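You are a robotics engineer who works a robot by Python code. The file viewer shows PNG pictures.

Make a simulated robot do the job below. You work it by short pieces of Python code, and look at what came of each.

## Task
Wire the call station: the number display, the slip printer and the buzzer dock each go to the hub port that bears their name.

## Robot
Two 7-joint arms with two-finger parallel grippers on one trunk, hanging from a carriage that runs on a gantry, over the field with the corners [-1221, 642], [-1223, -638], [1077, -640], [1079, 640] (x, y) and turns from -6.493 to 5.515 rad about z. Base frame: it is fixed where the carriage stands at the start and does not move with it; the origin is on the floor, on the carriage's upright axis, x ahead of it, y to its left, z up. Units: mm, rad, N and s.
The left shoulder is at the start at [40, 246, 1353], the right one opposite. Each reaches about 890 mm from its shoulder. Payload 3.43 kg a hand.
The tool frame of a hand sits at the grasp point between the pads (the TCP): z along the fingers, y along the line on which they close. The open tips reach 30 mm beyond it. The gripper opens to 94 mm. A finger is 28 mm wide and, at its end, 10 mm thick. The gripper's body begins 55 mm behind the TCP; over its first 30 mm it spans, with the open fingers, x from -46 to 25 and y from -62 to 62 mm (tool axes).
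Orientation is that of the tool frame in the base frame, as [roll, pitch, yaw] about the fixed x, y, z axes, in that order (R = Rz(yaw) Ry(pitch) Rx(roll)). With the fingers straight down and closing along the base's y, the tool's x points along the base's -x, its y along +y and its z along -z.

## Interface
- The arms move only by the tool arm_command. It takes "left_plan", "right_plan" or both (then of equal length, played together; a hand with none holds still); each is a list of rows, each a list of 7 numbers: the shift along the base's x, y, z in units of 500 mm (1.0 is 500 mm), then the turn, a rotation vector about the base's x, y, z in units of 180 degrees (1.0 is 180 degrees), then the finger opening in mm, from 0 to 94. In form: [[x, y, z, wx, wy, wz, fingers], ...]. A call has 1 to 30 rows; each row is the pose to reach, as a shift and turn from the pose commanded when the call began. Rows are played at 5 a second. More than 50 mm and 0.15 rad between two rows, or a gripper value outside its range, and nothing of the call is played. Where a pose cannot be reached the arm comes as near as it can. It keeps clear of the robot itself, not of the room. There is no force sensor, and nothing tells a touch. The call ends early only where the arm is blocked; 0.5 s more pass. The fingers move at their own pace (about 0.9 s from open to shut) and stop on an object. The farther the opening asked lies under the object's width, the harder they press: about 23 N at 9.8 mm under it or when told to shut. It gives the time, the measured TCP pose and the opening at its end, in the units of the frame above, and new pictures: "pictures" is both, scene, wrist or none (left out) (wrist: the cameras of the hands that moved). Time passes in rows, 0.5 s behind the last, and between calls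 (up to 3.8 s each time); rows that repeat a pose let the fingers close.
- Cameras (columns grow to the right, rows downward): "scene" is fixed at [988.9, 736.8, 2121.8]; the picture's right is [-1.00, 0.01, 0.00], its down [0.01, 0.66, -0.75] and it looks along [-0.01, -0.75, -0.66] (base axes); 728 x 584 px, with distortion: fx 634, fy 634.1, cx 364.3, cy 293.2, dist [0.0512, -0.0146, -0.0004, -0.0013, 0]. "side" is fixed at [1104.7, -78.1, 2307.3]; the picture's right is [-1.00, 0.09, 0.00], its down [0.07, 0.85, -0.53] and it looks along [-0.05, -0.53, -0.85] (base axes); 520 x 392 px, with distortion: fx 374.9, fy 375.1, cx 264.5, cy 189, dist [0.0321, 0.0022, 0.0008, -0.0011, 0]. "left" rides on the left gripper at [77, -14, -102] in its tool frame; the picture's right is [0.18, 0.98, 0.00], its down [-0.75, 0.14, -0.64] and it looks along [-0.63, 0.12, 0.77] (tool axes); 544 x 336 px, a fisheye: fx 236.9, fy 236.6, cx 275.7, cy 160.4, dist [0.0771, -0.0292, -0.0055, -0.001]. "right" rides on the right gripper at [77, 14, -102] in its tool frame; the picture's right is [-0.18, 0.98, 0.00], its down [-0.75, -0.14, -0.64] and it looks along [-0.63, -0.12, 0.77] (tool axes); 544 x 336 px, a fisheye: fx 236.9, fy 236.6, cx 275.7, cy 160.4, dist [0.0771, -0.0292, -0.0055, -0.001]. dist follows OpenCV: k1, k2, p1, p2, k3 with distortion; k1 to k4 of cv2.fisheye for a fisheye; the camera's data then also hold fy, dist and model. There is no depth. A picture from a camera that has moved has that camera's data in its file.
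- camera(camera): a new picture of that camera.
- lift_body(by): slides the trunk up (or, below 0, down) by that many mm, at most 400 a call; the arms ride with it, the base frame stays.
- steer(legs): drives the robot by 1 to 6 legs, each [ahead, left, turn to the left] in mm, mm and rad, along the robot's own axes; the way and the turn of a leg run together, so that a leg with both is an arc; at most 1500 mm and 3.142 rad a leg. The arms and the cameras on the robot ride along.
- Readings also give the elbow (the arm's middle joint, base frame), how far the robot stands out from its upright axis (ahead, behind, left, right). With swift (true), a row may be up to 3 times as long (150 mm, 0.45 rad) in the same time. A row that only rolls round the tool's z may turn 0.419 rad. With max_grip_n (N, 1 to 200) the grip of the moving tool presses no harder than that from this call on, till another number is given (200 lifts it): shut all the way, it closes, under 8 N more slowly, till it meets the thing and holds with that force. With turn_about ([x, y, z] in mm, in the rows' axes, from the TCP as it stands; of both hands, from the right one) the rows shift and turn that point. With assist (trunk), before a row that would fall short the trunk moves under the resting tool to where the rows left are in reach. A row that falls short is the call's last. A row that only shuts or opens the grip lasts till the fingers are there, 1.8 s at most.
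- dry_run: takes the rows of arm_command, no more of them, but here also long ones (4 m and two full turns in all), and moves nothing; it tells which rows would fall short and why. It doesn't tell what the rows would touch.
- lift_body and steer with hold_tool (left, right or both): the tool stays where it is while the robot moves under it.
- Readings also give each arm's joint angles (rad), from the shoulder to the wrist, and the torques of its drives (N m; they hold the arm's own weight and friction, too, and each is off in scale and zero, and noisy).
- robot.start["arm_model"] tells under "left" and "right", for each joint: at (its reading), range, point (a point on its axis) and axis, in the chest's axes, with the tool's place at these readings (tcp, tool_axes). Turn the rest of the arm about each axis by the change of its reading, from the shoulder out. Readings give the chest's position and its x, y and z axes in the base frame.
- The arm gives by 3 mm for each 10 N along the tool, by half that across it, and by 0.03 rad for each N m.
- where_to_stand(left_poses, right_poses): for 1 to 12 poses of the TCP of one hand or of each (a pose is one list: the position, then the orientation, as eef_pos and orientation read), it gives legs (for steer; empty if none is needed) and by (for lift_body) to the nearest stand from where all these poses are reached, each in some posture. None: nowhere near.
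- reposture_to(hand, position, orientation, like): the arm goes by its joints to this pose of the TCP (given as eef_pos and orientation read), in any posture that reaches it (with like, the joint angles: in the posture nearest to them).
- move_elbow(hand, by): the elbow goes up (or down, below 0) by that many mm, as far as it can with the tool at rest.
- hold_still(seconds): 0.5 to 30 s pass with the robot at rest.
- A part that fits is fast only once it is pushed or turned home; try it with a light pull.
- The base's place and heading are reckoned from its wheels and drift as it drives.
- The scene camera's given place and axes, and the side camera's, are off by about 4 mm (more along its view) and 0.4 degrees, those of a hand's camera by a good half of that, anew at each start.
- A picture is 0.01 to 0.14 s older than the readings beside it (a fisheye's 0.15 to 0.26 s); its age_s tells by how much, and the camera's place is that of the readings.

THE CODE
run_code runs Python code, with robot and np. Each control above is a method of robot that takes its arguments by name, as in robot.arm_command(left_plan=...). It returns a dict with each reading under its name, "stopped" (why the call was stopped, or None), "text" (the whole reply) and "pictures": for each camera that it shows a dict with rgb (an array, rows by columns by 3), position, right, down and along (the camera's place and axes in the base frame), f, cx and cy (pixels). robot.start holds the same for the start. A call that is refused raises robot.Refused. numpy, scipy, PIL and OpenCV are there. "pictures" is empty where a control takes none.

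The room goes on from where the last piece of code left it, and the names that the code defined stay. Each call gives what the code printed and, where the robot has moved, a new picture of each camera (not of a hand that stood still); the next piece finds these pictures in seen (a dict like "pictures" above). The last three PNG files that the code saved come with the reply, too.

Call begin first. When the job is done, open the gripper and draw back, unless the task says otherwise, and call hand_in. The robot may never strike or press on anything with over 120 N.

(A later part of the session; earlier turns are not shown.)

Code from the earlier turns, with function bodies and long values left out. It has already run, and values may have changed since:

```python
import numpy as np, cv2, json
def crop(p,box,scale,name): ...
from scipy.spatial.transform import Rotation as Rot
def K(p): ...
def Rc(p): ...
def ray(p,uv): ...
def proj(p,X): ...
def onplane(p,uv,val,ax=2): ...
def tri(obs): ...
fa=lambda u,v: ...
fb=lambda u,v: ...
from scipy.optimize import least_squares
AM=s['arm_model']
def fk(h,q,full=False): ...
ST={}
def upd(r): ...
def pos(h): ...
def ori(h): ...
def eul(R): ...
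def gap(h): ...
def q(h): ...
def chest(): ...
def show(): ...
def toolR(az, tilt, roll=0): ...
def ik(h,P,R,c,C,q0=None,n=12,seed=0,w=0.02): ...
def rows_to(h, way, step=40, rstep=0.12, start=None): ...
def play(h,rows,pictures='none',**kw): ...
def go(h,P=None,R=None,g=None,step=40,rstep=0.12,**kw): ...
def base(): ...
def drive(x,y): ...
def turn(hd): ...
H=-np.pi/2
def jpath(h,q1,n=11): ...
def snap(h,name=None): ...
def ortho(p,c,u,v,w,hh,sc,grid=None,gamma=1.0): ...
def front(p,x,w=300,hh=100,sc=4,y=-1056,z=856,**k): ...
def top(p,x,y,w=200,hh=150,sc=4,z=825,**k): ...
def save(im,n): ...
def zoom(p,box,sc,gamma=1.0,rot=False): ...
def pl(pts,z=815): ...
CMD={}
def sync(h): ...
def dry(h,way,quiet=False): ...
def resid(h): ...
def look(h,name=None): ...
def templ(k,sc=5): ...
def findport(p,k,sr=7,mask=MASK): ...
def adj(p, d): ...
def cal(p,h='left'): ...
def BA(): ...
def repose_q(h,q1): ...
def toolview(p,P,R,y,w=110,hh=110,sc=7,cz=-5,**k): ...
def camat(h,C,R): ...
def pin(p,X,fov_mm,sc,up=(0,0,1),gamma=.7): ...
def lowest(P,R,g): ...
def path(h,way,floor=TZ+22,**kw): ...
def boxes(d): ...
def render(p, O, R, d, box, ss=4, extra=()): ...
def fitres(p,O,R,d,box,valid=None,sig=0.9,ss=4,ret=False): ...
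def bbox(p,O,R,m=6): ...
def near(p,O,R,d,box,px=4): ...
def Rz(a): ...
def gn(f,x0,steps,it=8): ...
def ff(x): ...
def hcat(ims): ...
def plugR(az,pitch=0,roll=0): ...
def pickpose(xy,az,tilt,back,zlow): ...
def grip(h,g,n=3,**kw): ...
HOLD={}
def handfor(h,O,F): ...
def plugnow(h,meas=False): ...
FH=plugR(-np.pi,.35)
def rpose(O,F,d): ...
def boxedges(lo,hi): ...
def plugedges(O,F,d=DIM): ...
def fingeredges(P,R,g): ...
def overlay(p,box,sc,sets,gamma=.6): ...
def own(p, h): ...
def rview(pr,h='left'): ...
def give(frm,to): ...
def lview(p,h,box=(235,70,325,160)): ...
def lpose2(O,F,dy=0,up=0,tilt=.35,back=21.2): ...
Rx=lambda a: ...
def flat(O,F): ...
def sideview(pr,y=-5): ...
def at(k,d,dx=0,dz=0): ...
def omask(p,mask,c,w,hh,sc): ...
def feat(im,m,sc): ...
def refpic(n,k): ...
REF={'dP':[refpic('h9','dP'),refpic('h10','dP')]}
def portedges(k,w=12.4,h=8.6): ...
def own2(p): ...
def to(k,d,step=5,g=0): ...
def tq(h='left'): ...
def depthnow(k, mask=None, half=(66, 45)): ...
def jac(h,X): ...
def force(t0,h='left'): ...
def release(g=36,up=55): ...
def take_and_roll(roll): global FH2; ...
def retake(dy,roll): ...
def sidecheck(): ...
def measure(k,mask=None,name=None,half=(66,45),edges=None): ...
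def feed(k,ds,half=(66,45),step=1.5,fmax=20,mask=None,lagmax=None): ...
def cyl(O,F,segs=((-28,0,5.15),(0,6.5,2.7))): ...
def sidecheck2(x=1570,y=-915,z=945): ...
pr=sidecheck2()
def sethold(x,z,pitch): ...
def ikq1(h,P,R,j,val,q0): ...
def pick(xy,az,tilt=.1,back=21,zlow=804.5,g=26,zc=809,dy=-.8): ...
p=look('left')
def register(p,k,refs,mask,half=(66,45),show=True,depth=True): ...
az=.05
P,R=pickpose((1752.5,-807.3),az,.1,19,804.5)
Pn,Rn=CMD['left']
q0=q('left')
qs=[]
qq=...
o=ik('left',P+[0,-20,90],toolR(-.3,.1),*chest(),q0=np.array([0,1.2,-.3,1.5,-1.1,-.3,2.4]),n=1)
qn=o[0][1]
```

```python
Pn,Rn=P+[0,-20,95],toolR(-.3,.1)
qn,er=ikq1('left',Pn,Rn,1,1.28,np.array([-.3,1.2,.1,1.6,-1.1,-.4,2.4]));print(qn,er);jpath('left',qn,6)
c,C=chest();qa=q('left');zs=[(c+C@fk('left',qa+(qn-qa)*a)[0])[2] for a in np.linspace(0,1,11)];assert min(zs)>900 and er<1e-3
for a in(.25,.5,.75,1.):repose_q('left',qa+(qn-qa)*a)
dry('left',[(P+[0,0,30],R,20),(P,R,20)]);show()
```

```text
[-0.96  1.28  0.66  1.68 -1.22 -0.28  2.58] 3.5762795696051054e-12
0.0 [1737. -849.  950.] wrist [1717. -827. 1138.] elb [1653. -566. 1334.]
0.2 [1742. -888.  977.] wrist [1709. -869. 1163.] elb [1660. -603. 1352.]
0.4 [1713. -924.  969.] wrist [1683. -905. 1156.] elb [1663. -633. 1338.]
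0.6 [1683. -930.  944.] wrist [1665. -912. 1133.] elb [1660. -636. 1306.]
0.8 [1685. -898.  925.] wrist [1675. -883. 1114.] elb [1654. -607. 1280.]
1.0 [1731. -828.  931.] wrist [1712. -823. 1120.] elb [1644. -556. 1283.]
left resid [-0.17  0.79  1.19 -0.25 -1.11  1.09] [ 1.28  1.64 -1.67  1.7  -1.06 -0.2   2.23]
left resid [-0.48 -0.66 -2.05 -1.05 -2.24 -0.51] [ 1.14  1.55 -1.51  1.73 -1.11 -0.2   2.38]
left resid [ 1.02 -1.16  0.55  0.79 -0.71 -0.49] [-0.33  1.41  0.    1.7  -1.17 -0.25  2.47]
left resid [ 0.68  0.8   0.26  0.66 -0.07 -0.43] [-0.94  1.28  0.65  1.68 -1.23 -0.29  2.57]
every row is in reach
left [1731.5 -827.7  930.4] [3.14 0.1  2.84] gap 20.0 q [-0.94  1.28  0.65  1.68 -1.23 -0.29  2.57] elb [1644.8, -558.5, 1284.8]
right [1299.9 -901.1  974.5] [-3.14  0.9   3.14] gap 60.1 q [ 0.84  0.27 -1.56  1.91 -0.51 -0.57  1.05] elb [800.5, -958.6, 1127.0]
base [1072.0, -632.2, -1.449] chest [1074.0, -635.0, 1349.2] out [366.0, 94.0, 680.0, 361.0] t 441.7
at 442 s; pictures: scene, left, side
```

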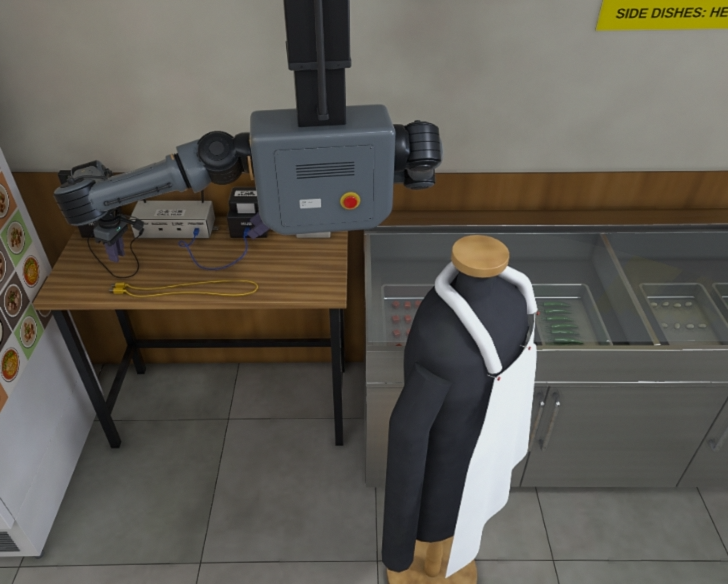

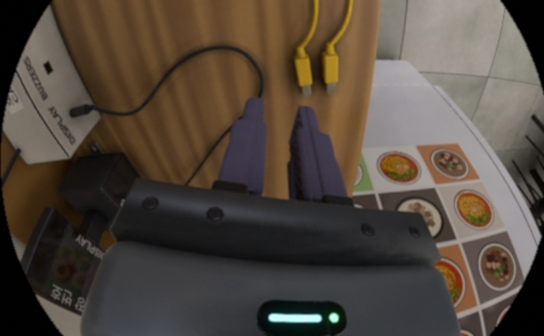

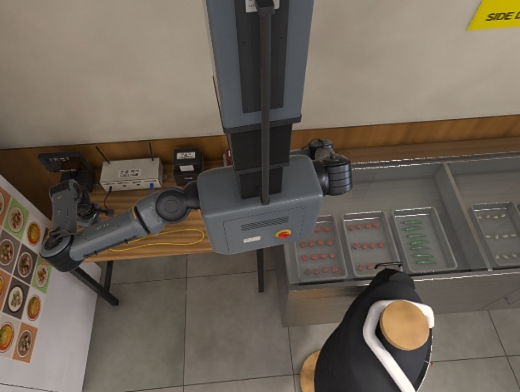

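```python
HOLD['left']=(np.array([-19,0,29.]),toolR(0,.1).T)
OH=np.array([1470,-900,945.])
def carryway(): return [(*handfor('left',(1690,-850,890),plugR(-.6)),0),(*handfor('left',(1570,-900,925),plugR(H,.2)),0),(*handfor('left',(1500,-905,940),plugR(-2.4,.3)),0),(*handfor('left',OH,FH),0)]
dry('left',[(P+[0,0,30],R,20),(P,R,20),(P+[0,0,50],R,20)]+carryway())
path('left',[(P+[0,0,40],R,20)]);path('left',[(P+[0,0,15],R,20)],floor=802,step=6)
p=look('left');print(resid('left'),gap('left'),q('left'))
def hoverview(p,P,R,g,z=815.7,c=None,w=70,hh=60,sc=12):
    o=dict(p);o['tcp']=np.r_[P[:2],p['tcp'][2]];o=own2(o);c=P[:2]+[8,10] if c is None else c
    im=top(o,c[0],c[1],w,hh,sc,z=z,grid=5,gamma=.6)
    for sg in(1,-1):
        pts=np.array([[-14,sg*g/2,30],[14,sg*g/2,30],[14,sg*(g/2+10),30],[-14,sg*(g/2+10),30]])@R.T+P
        uv=np.c_[(c[0]-pts[:,0]+w/2)*sc,(pts[:,1]-c[1]+hh/2)*sc];cv2.polylines(im,[uv.astype(np.int32)],True,(255,0,0),1)
    return im
save(hcat([hoverview(p,P,R,20.5),zoom(p,(245,70,345,160),8,.6)]),'a.png')
```

```text
every row is in reach
[ 0.77 -1.    0.45  2.48  2.12 -3.15] 20.0 [-0.63  1.18  0.27  1.52 -1.12 -0.39  2.77]
at 445 s; pictures: scene, left, side, a.png
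```

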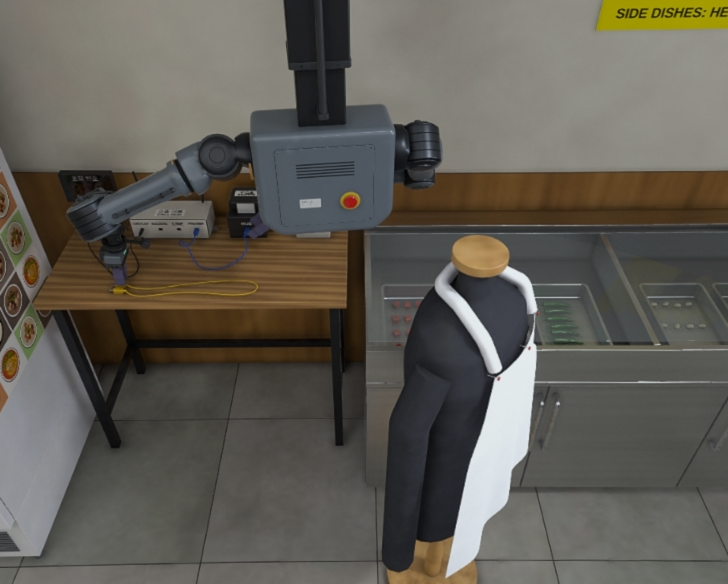

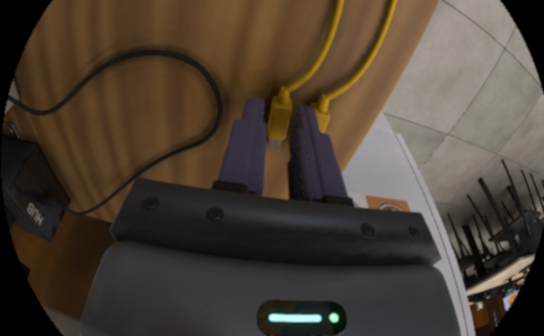

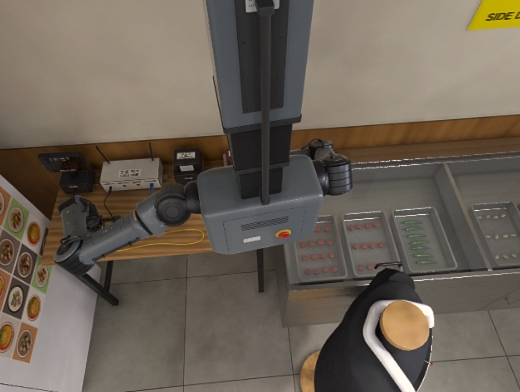

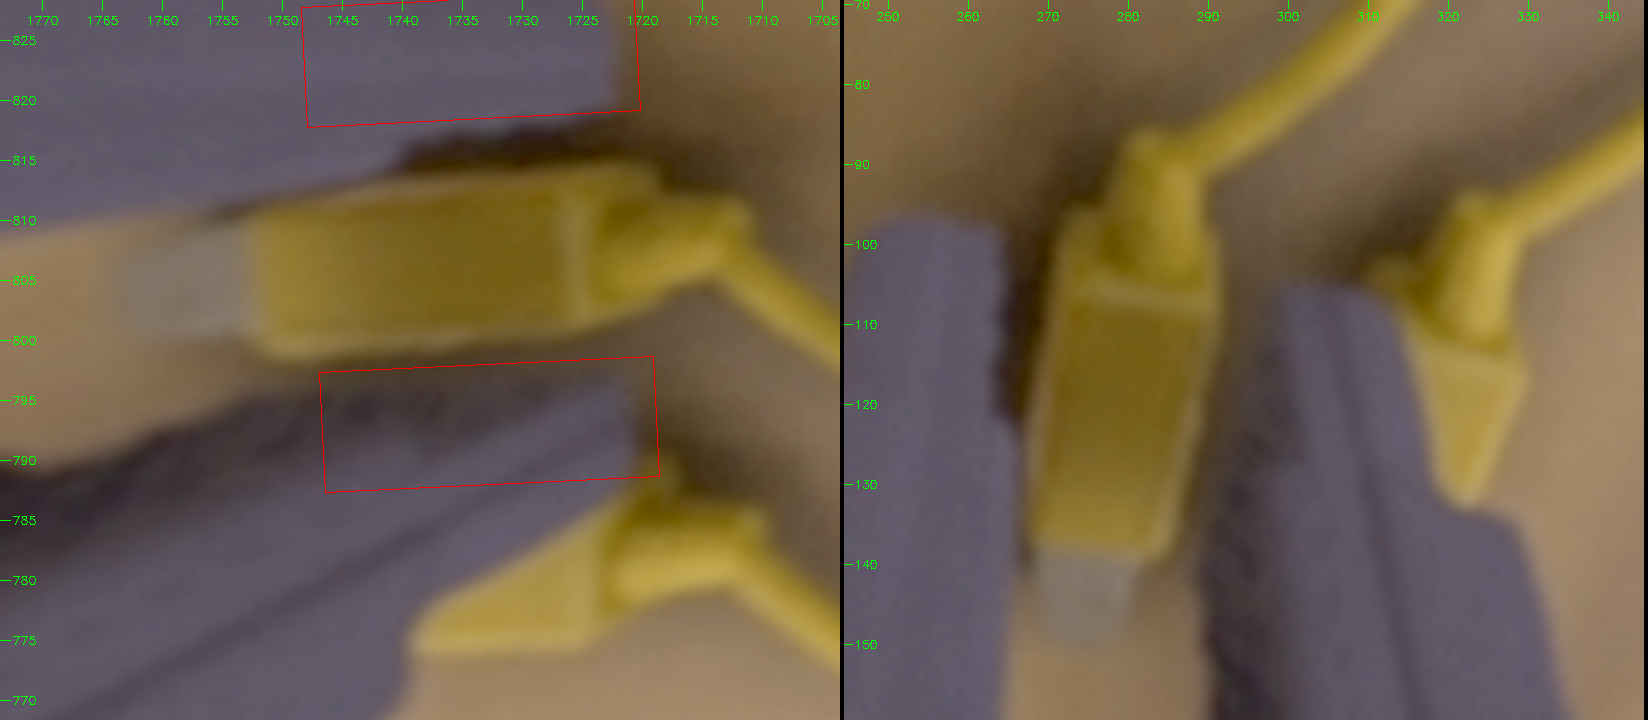

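```python
P=P+[0,-.3,0]
path('left',[(P+[0,0,14],R,20),(P+[0,0,7],R,20)],floor=802,step=3);pa=look('left');print(resid('left'))
assert resid('left')[2]<2.5
path('left',[(P,R,20)],floor=802,step=3);pa=look('left');print(resid('left'))
assert resid('left')[2]<2.5
grip('left',0);print(gap('left'));assert 11<gap('left')<13
HOLD['left']=(R.T@(np.array([1752.5,-805,808.5])-P)*[1,0,1],R.T@plugR(az));print(HOLD['left'][0])
path('left',[(P+[0,-5,50],R,0)],step=12,floor=802);pb=look('left')
save(hcat([zoom(pa,(245,80,345,170),7,.6),overlay(own2(pb),(245,80,315,170),7,[(plugedges(*plugnow('left',1)),(255,0,0))])]),'a.png')
```

```text
[ 0.37 -0.3   0.55  2.48  2.12 -3.15]
[-0.43 -0.9  -0.45  2.48  2.12 -3.15]
12.3
[-19.29   0.    29.32]
at 451 s; pictures: scene, left, side, a.png
```

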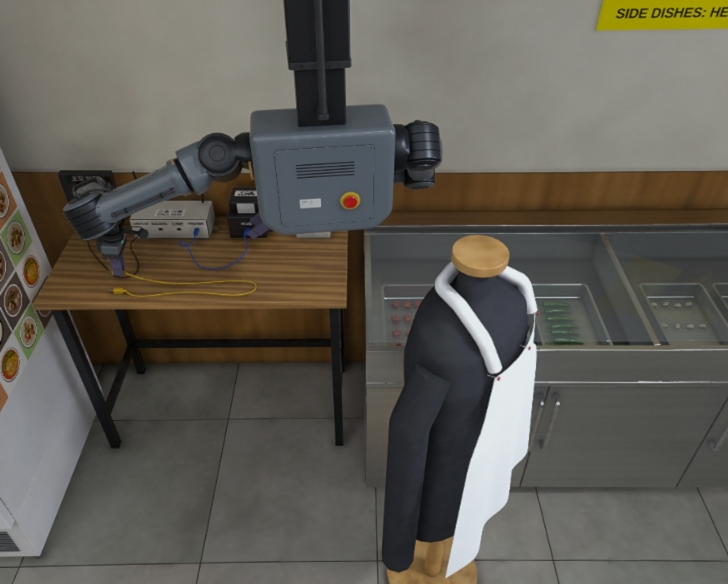

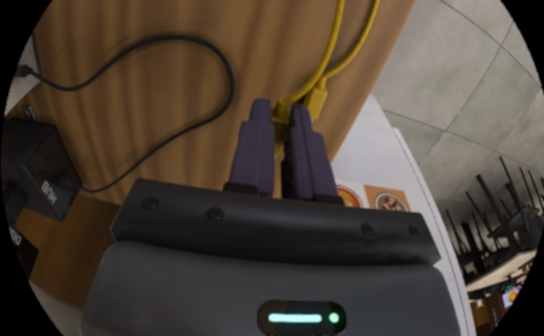

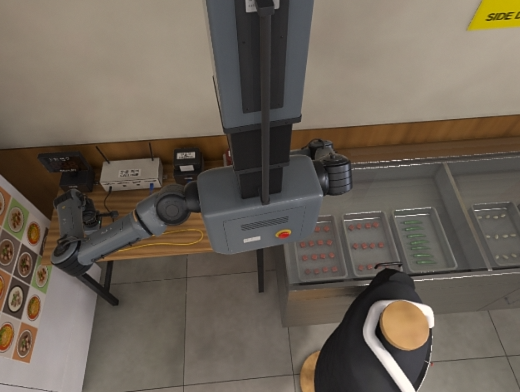

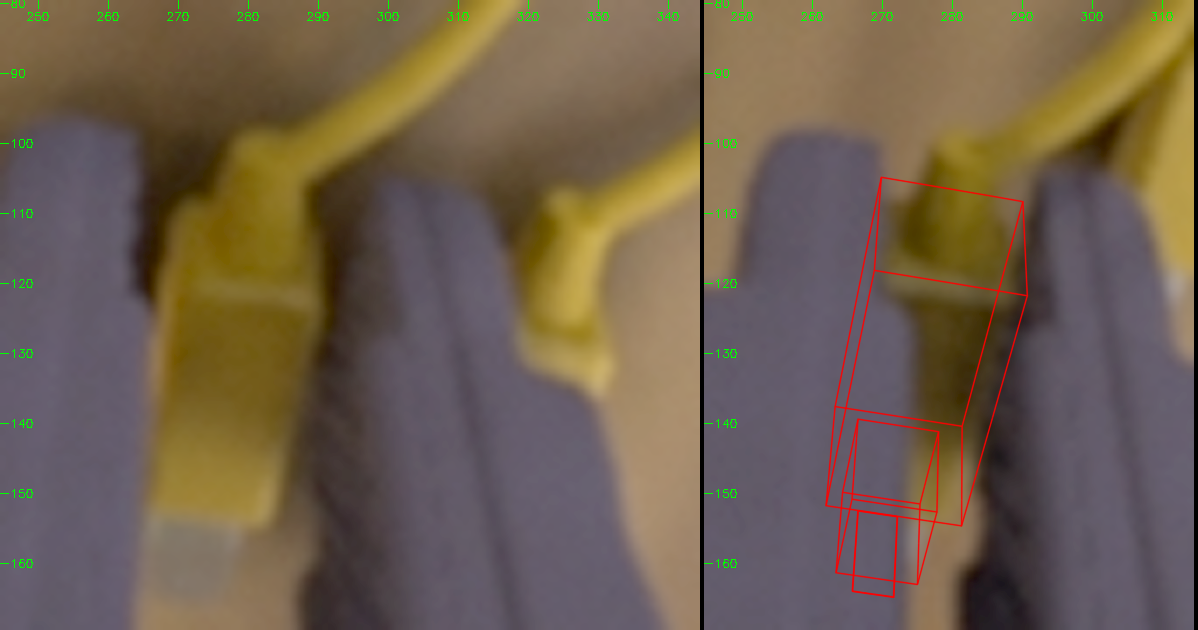

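```python
HOLD['left']=(np.array([-20.3,0,29.2]),HOLD['left'][1])
path('right',[(*rpose(OH,FH,80),26)])
path('left',[(*handfor('left',(1700,-860,890),plugR(-.6)),0),(*handfor('left',(1580,-920,925),plugR(H,.2)),0),(*handfor('left',(1500,-915,940),plugR(-2.4,.3)),0),(*handfor('left',OH,FH),0)],step=20,rstep=.09)
path('right',[(*rpose(OH,FH,22),24)],step=15);pr=look('right');pb=look('left');show();print(resid('left'),resid('right'))
save(hcat([zoom(pb,(245,80,315,170),8,.6),rview(pr)]),'a.png')
```

```text
left hand would fall short: row 18 (row 18: joint 5, 7 at its end (1 is at the shoulder); short by 5.0 mm and 3.752 rad; another posture of the arm reaches the last pose; with assist the robot looks for a place from which the rows are in reach)
Traceback (most recent call last):
  File "code94", line 4, in <module>
    path('left',[(*handfor('left',(1700,-860,890),plugR(-.6)),0),(*handfor('left',(1580,-920,925),plugR(H,.2)),0),(*handfor('left',(1500,-915,940),plugR(-2.4,.3)),0),(*handfor('left',OH,FH),0)],step=20,rstep=.09)
    ~~~~^^^^^^^^^^^^^^^^^^^^^^^^^^^^^^^^^^^^^^^^^^^^^^^^^^^^^^^^^^^^^^^^^^^^^^^^^^^^^^^^^^^^^^^^^^^^^^^^^^^^^^^^^^^^^^^^^^^^^^^^^^^^^^^^^^^^^^^^^^^^^^^^^^^^^^^^^^^^^^^^^^^^^^^^^^^^^^^^^^^^^^^^^^^^^^^^^^^^^^^^^^^^
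  File "code29", line 14, in path
    return _path(h,way,**kw)
  File "code18", line 14, in path
    if check and not dry(h,way,True): raise RuntimeError('dry run failed')
                                      ^^^^^^^^^^^^^^^^^^^^^^^^^^^^^^^^^^^^
RuntimeError: dry run failed
at 452 s; pictures: scene, right, side
```

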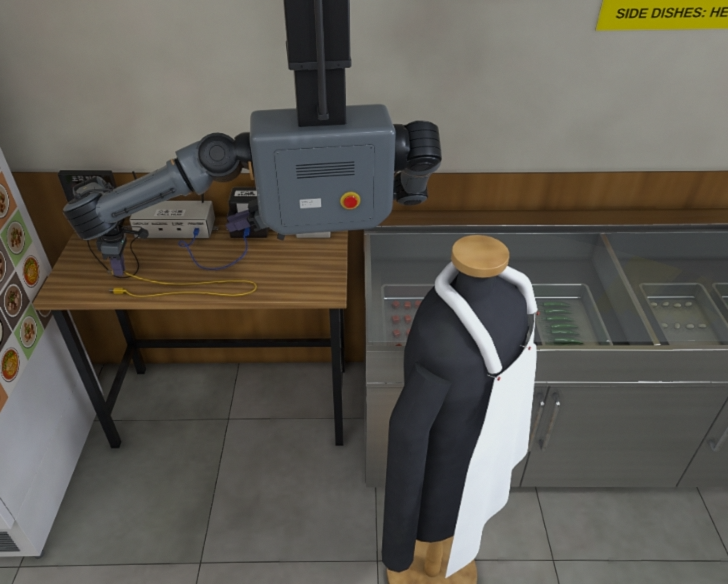

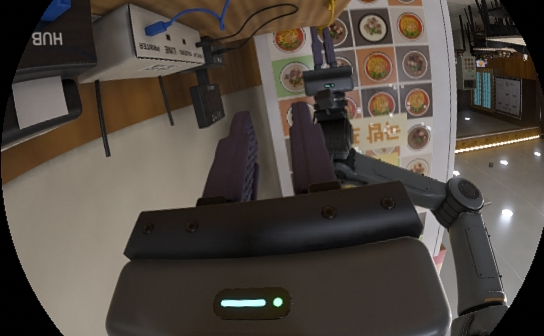

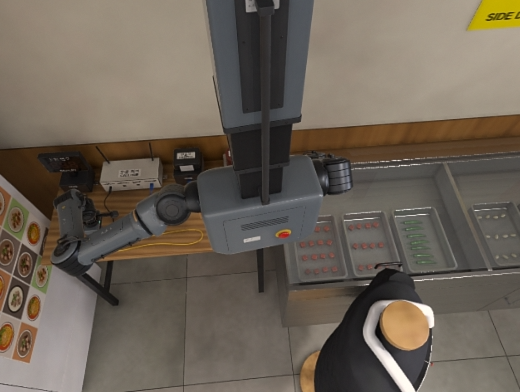

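```python
path('left',[(*handfor('left',(1700,-860,890),plugR(-.6)),0),(*handfor('left',(1580,-920,925),plugR(H,.2)),0)],step=20,rstep=.09)
path('left',[(*handfor('left',(1500,-915,940),plugR(-2.4,.3)),0),(*handfor('left',OH,FH),0)],step=20,rstep=.09)
path('right',[(*rpose(OH,FH,22),24)],step=15);pr=look('right');pb=look('left');show();print(resid('left'),resid('right'))
save(hcat([zoom(pb,(245,80,315,170),8,.6),rview(pr)]),'a.png')
```

```text
left [1500.  -898.4  961.8] [-3.14  0.45  0.  ] gap 12.2 q [-0.78  1.69  0.22  1.99 -0.88  0.29  0.33] elb [1661.5, -658.5, 1361.6]
right [1418.4 -900.3  965.8] [-3.14  1.22 -3.14] gap 23.7 q [ 0.7   0.02 -1.6   1.51 -0.12 -0.26  0.73] elb [882.2, -917.8, 1087.4]
base [1072.0, -632.2, -1.449] chest [1073.5, -633.1, 1349.3] out [377.0, 94.0, 653.0, 307.0] t 462.6
[-0.98  1.6  -0.66  1.43  0.    2.31] [ 0.07 -0.3   1.94 -1.23  0.79 -0.78]
at 463 s; pictures: scene, right, left, side, a.png
```

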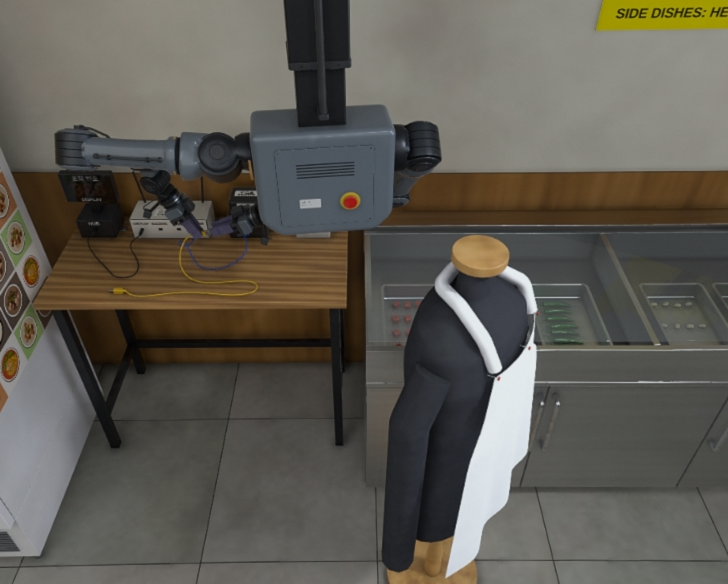

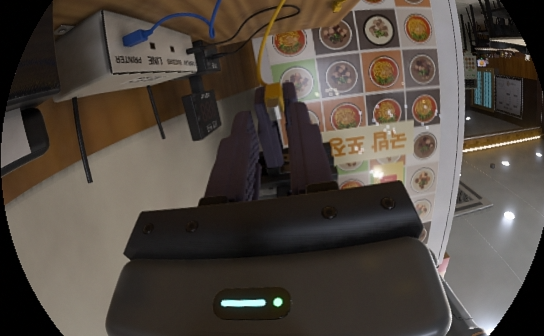

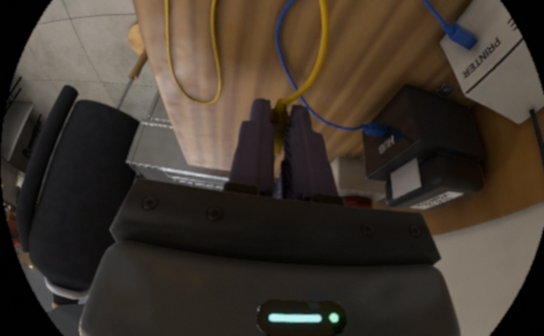

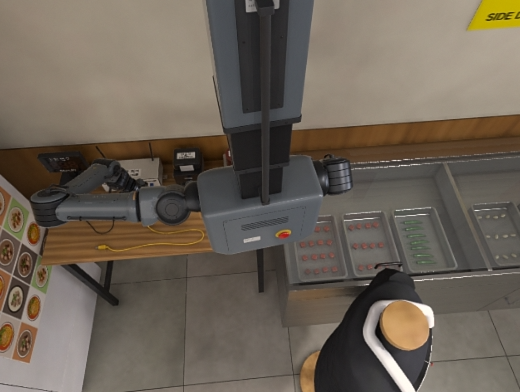

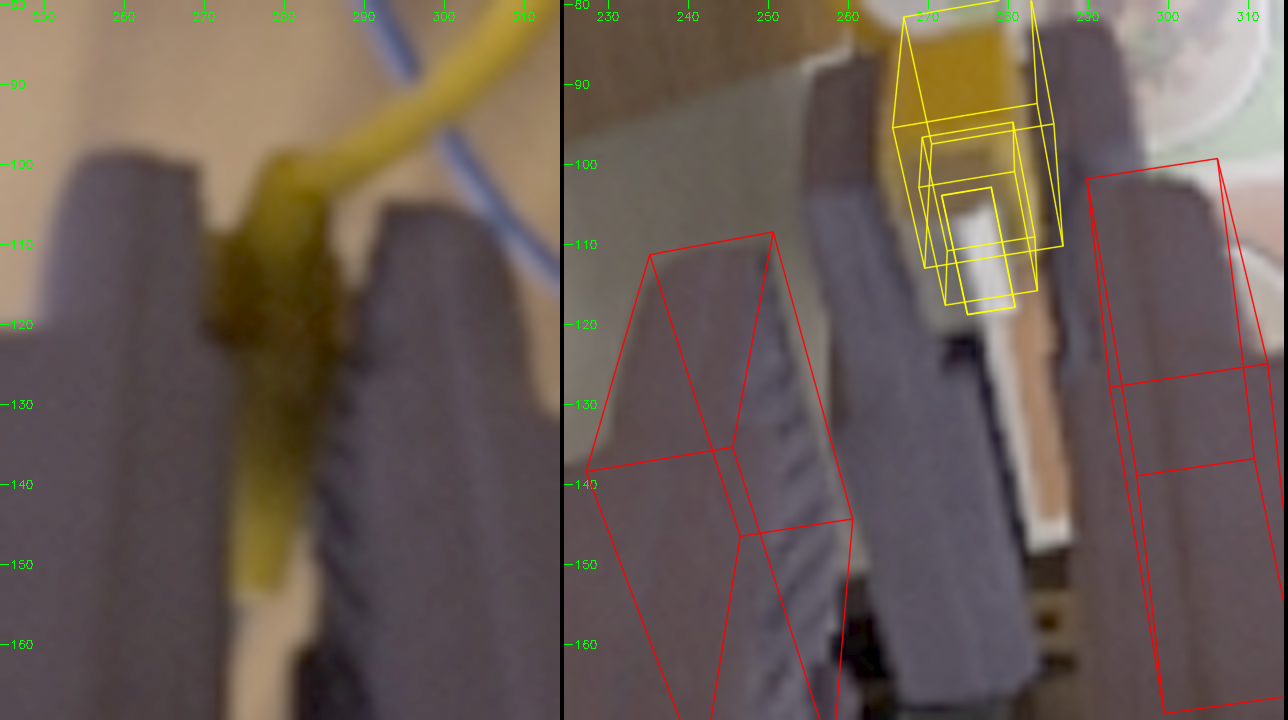

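```python
_save=save
def save(im,n):
    if im.shape[1]>1900: im=cv2.resize(im,None,fx=1900/im.shape[1],fy=1900/im.shape[1],interpolation=cv2.INTER_AREA)
    _save(im,n)
take_and_roll(-np.pi/2);show()
```

```text
gaps 7.0 12.2
right [-0.  0. 32.]
7.0
[-1.55  1.8  -1.51 -5.04  0.02 -2.75] [ 1.66 -0.4   0.43  0.    3.2  -1.8 ]
left [1518.  -898.2  971.4] [ 3.13  0.7  -0.01] gap 33.9 q [-0.75  1.68  0.15  1.82 -0.85  0.63  0.19] elb [1661.4, -657.6, 1358.4]
right [1441.6 -900.4  956.4] [1.92 0.   1.57] gap 7.0 q [ 0.29 -0.13 -1.1   1.4  -0.43 -0.34  1.8 ] elb [916.9, -802.4, 1030.8]
base [1072.0, -632.2, -1.449] chest [1072.9, -634.9, 1345.7] out [380.0, 94.0, 648.0, 310.0] t 473.8
at 474 s; pictures: scene, right, left, side, a.png
```

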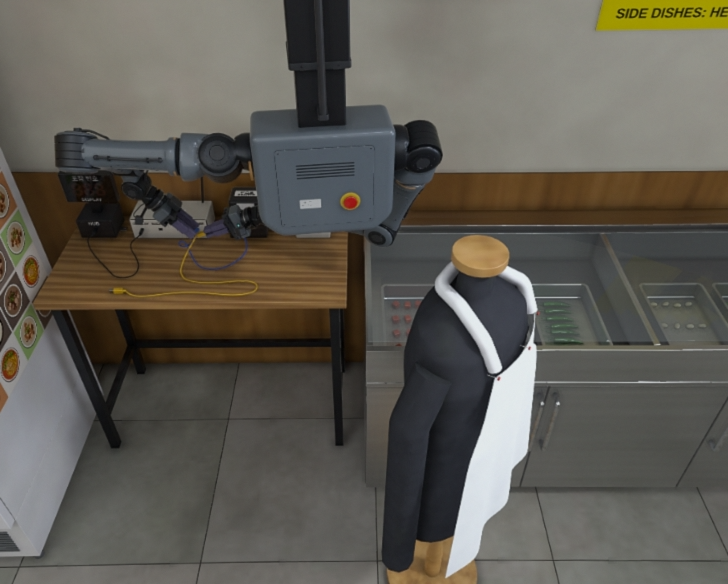

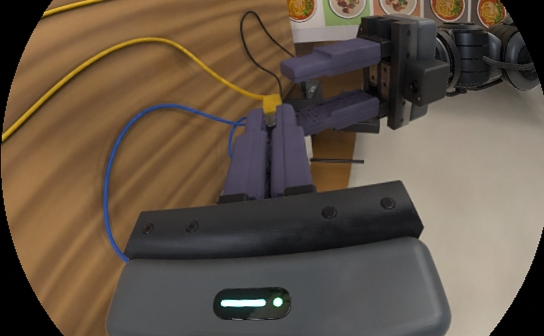

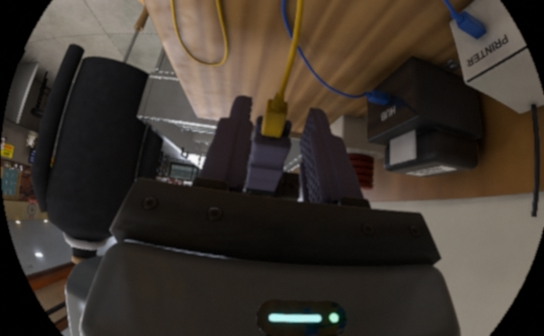

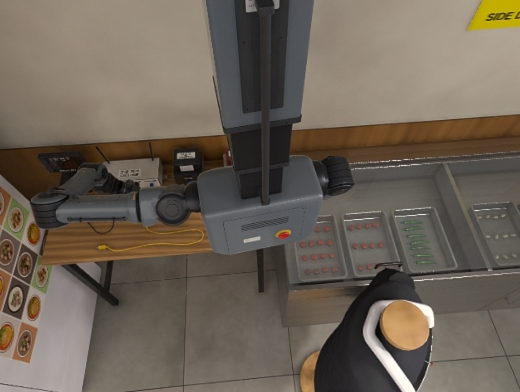

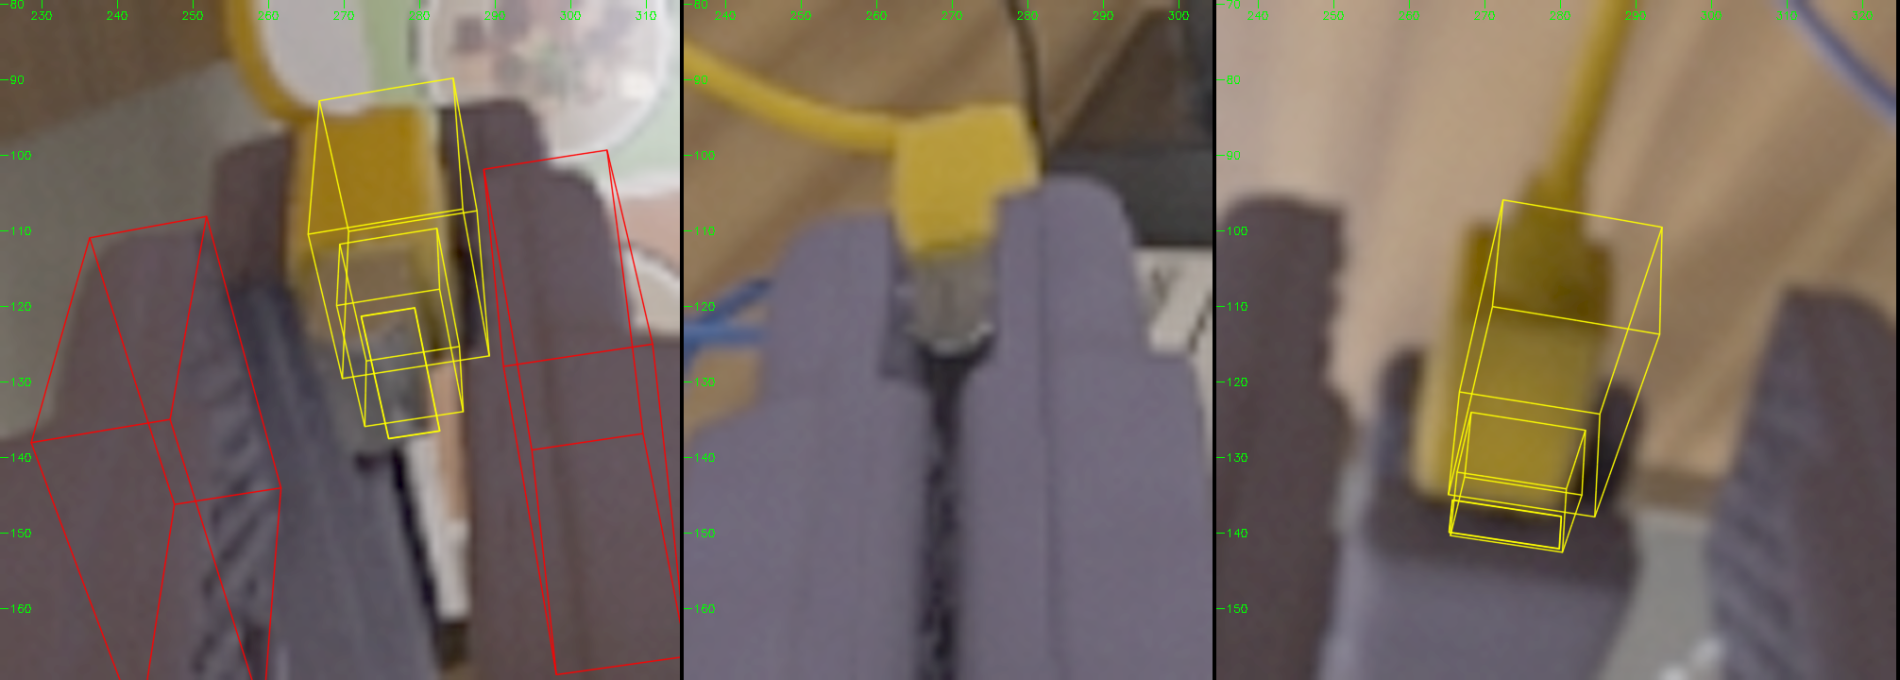

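```python
pa=retake(-1.4,-np.pi/2);pb=sidecheck();show()
save(hcat([zoom(pa,(245,95,315,180),8,.6),overlay(own2(pb),(250,95,305,180),8,[(flat(*plugnow('left',1)),(255,0,0))],.5),zoom(pb,(250,95,305,180),8,.5)]),'a.png')
```

```text
gaps 14.0 7.0
left [-19.91   1.4   28.27]
[-19.91   0.    28.27]
left [1420.2 -887.1  939.4] [-3.14  0.35  1.57] gap 14.0 q [-0.41  1.09 -0.05  2.39 -1.17 -0.82  1.9 ] elb [1617.9, -575.9, 1191.2]
right [1351.2 -912.3  923.8] [ 3.14  0.88 -3.14] gap 93.9 q [ 0.69  0.11 -1.47  1.62 -0.5  -0.52  0.83] elb [852.3, -921.0, 1087.4]
base [1072.0, -632.2, -1.449] chest [1073.0, -634.9, 1348.5] out [376.0, 94.0, 630.0, 319.0] t 491.4
at 491 s; pictures: scene, right, left, side, b.png, a.png
```

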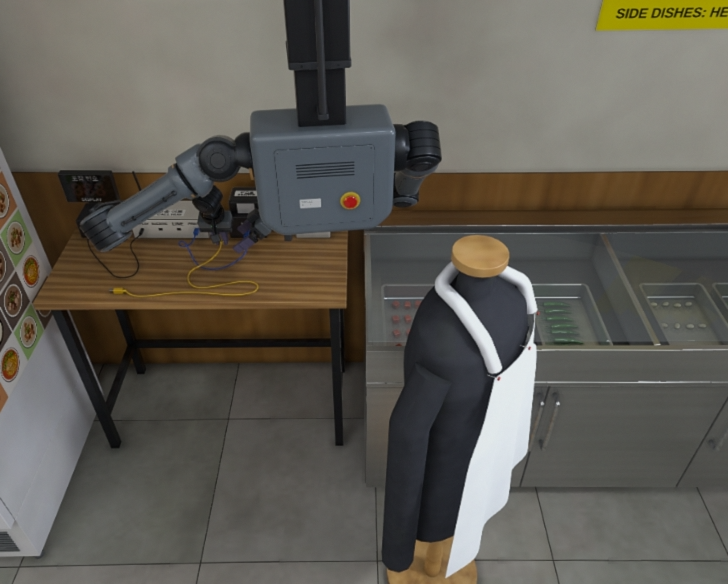

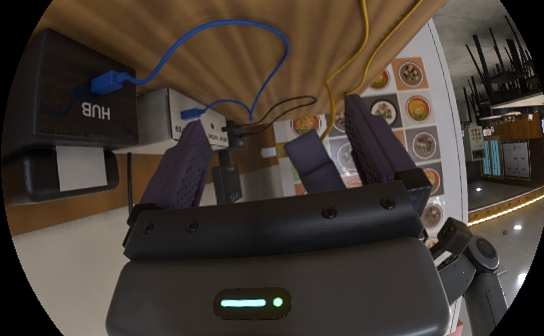

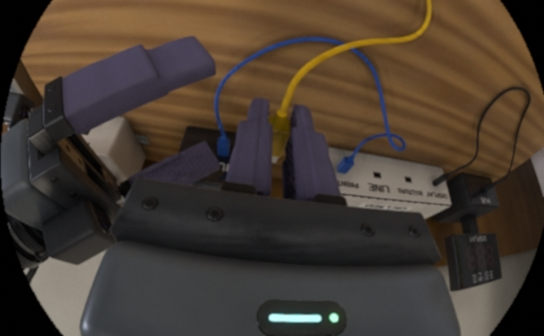

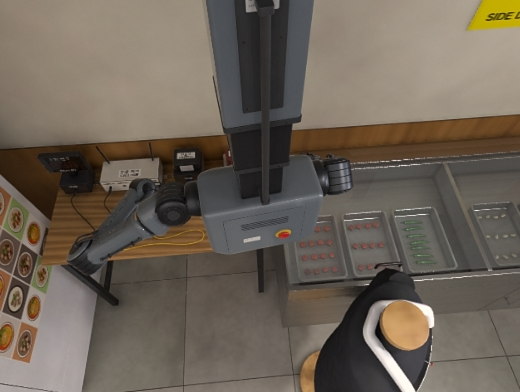

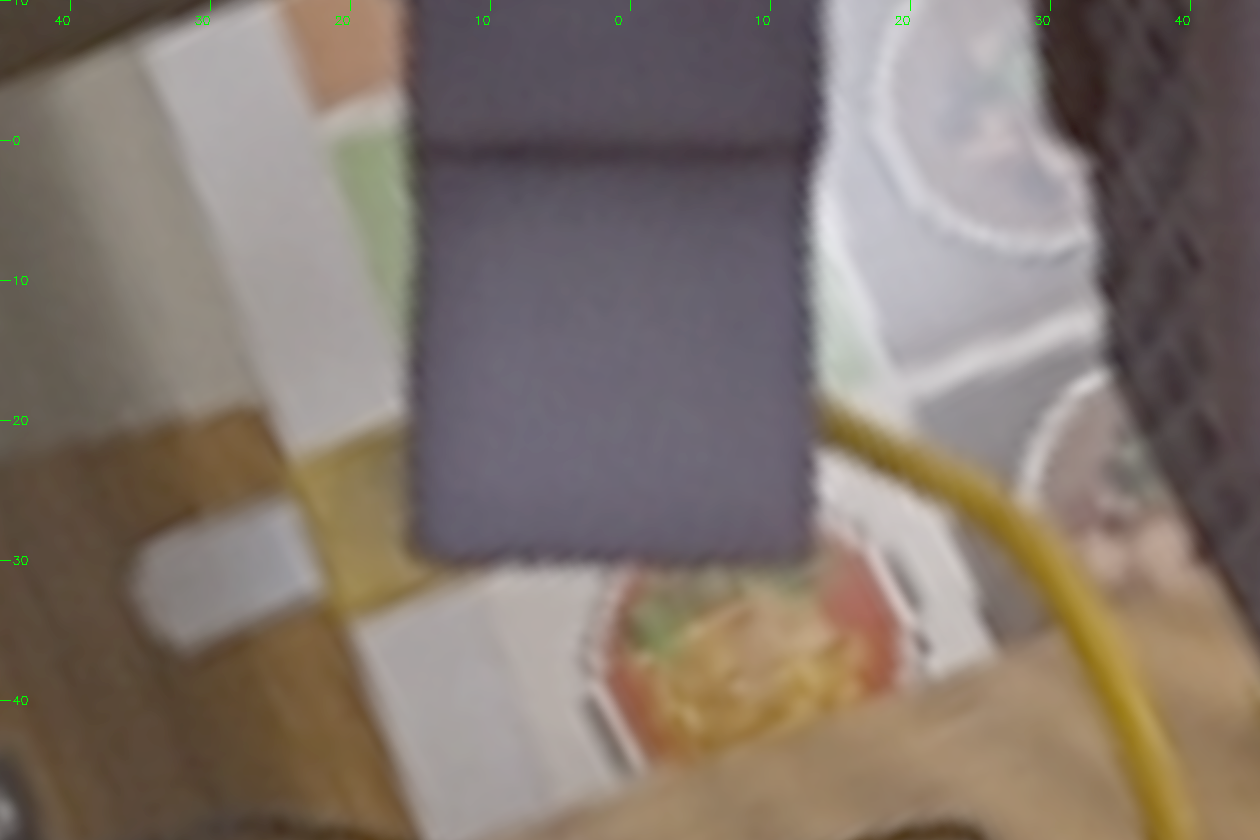

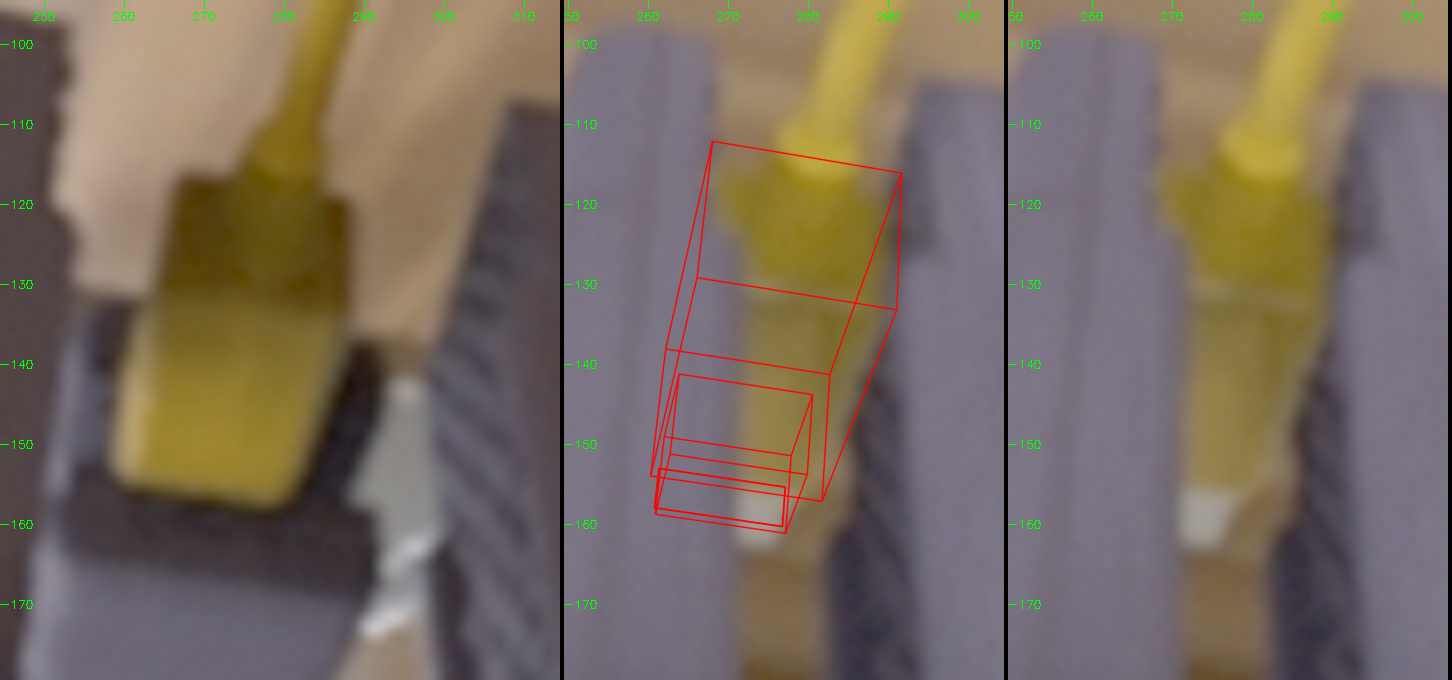

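```python
sethold(-21.3,28.65,.345)
wr=[((1250,-905,960),toolR(0,.8),40),((1100,-900,950),toolR(0,.55),40),((950,-900,945),toolR(0,.4),40)]
dry('right',wr)
```

```text
every row is in reach
at 491 s; pictures: scene, side
```

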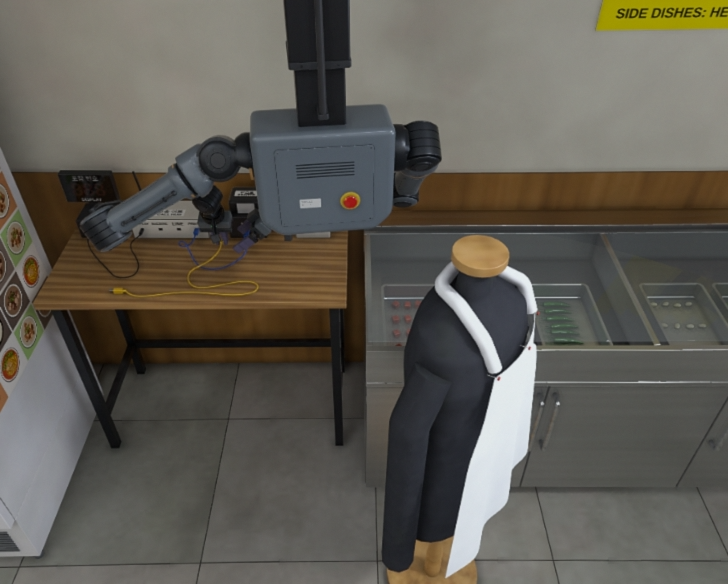

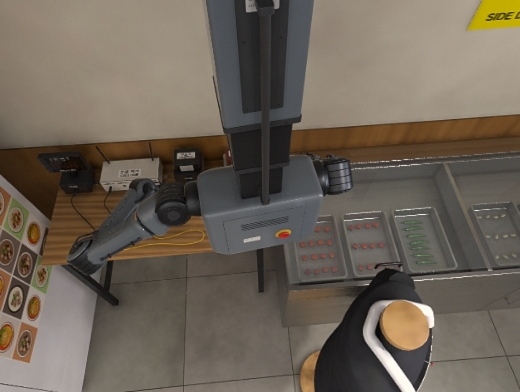

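```python
path('right',wr[:2],step=30);print(ST['right_elbow'],q('right'))
assert ST['right_elbow'][1]<-720
path('right',wr[2:],step=30);print(ST['right_elbow'],q('right'))
COR=np.array([-.6,0,-.8])
wl=[(*at('dB',125,150,70),0),(*at('dB',90,30,30),0),(*at('dB',30,COR[0],COR[2]),0)]
dry('left',wl+[(*at('dB',-10),0)])
```

```text
[671.6, -927.1, 1152.2] [ 0.78  0.68 -1.41  2.25 -0.99 -0.63  1.25]
[561.5, -861.8, 1223.3] [ 0.74  1.12 -1.36  2.41 -1.   -0.49  1.1 ]
every row is in reach
at 495 s; pictures: scene, right, side
```

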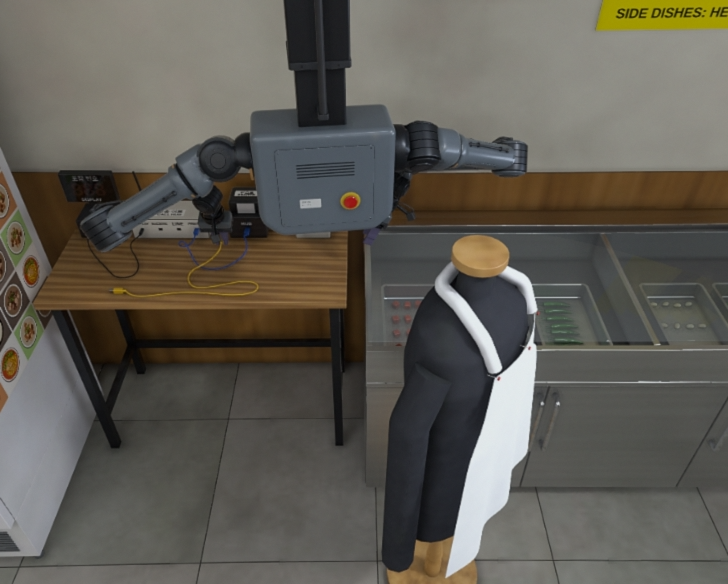

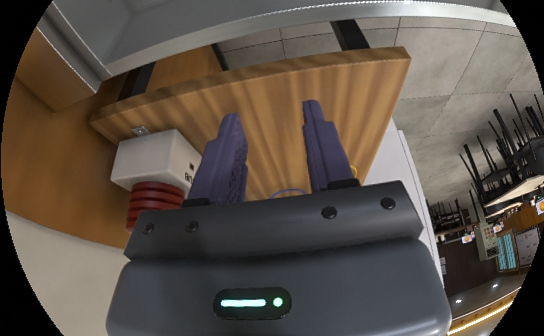

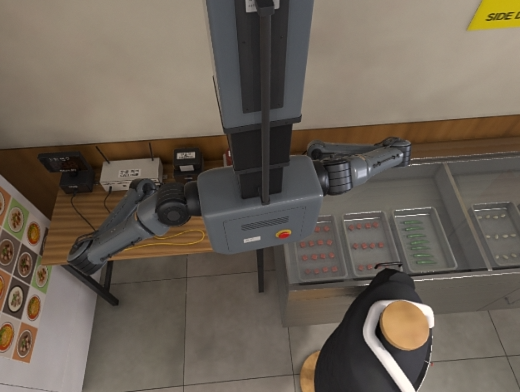

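```python
REF['dB']=[refpic(n,'dB') for n in('h12','h13')]
RES=[]
path('left',wl[:1],step=20,floor=815);path('left',wl[1:2],step=20,floor=815);path('left',wl[2:],step=15,floor=815)
for d in(27,24):to('dB',d)
m=np.mean([e for h,P,e in RES],0);print(m);CMD['left']=(CMD['left'][0]+[0,m[1],0],CMD['left'][1])
to('dB',21);e,im=measure('dB');COR-=(e-[.4,0,-.7])*[1,0,1]
to('dB',16);e,im2=measure('dB');T0=tq();print(COR,T0);show()
save(hcat([im[:,:560],im2]),'a.png')
```

```text
[-0.15 -1.17 -0.4  -0.6   1.46 -0.52]
register [1.84 0.   0.13] scale-depth 2.62
nose error [ 0.98  8.48 -0.68] resid [-0.19 -0.43 -0.06 -1.    2.44 -0.67]
register [0.92 0.   0.7 ] scale-depth 3.86
nose error [ 0.75  3.48 -1.51] resid [ 1.09  1.87 -1.44 -1.    2.44 -0.67]
[-1.18  0.   -0.82] [16.22 -1.93  8.59  4.67  0.3  -0.32  0.01]
left [ 1147.6 -1016.6   858.8] [-3.14  0.35  1.57] gap 14.0 q [ 0.99  0.34 -1.66  1.75 -1.2  -0.91  2.7 ] elb [1440.1, -905.3, 1161.2]
right [ 948.9 -899.2  946.5] [-3.14  0.4   3.14] gap 40.1 q [ 0.74  1.11 -1.36  2.41 -1.   -0.5   1.1 ] elb [561.0, -866.0, 1223.3]
base [1072.0, -632.2, -1.449] chest [1073.0, -634.9, 1348.8] out [427.0, 94.0, 392.0, 606.0] t 504.3
at 504 s; pictures: scene, left, side, a.png
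```

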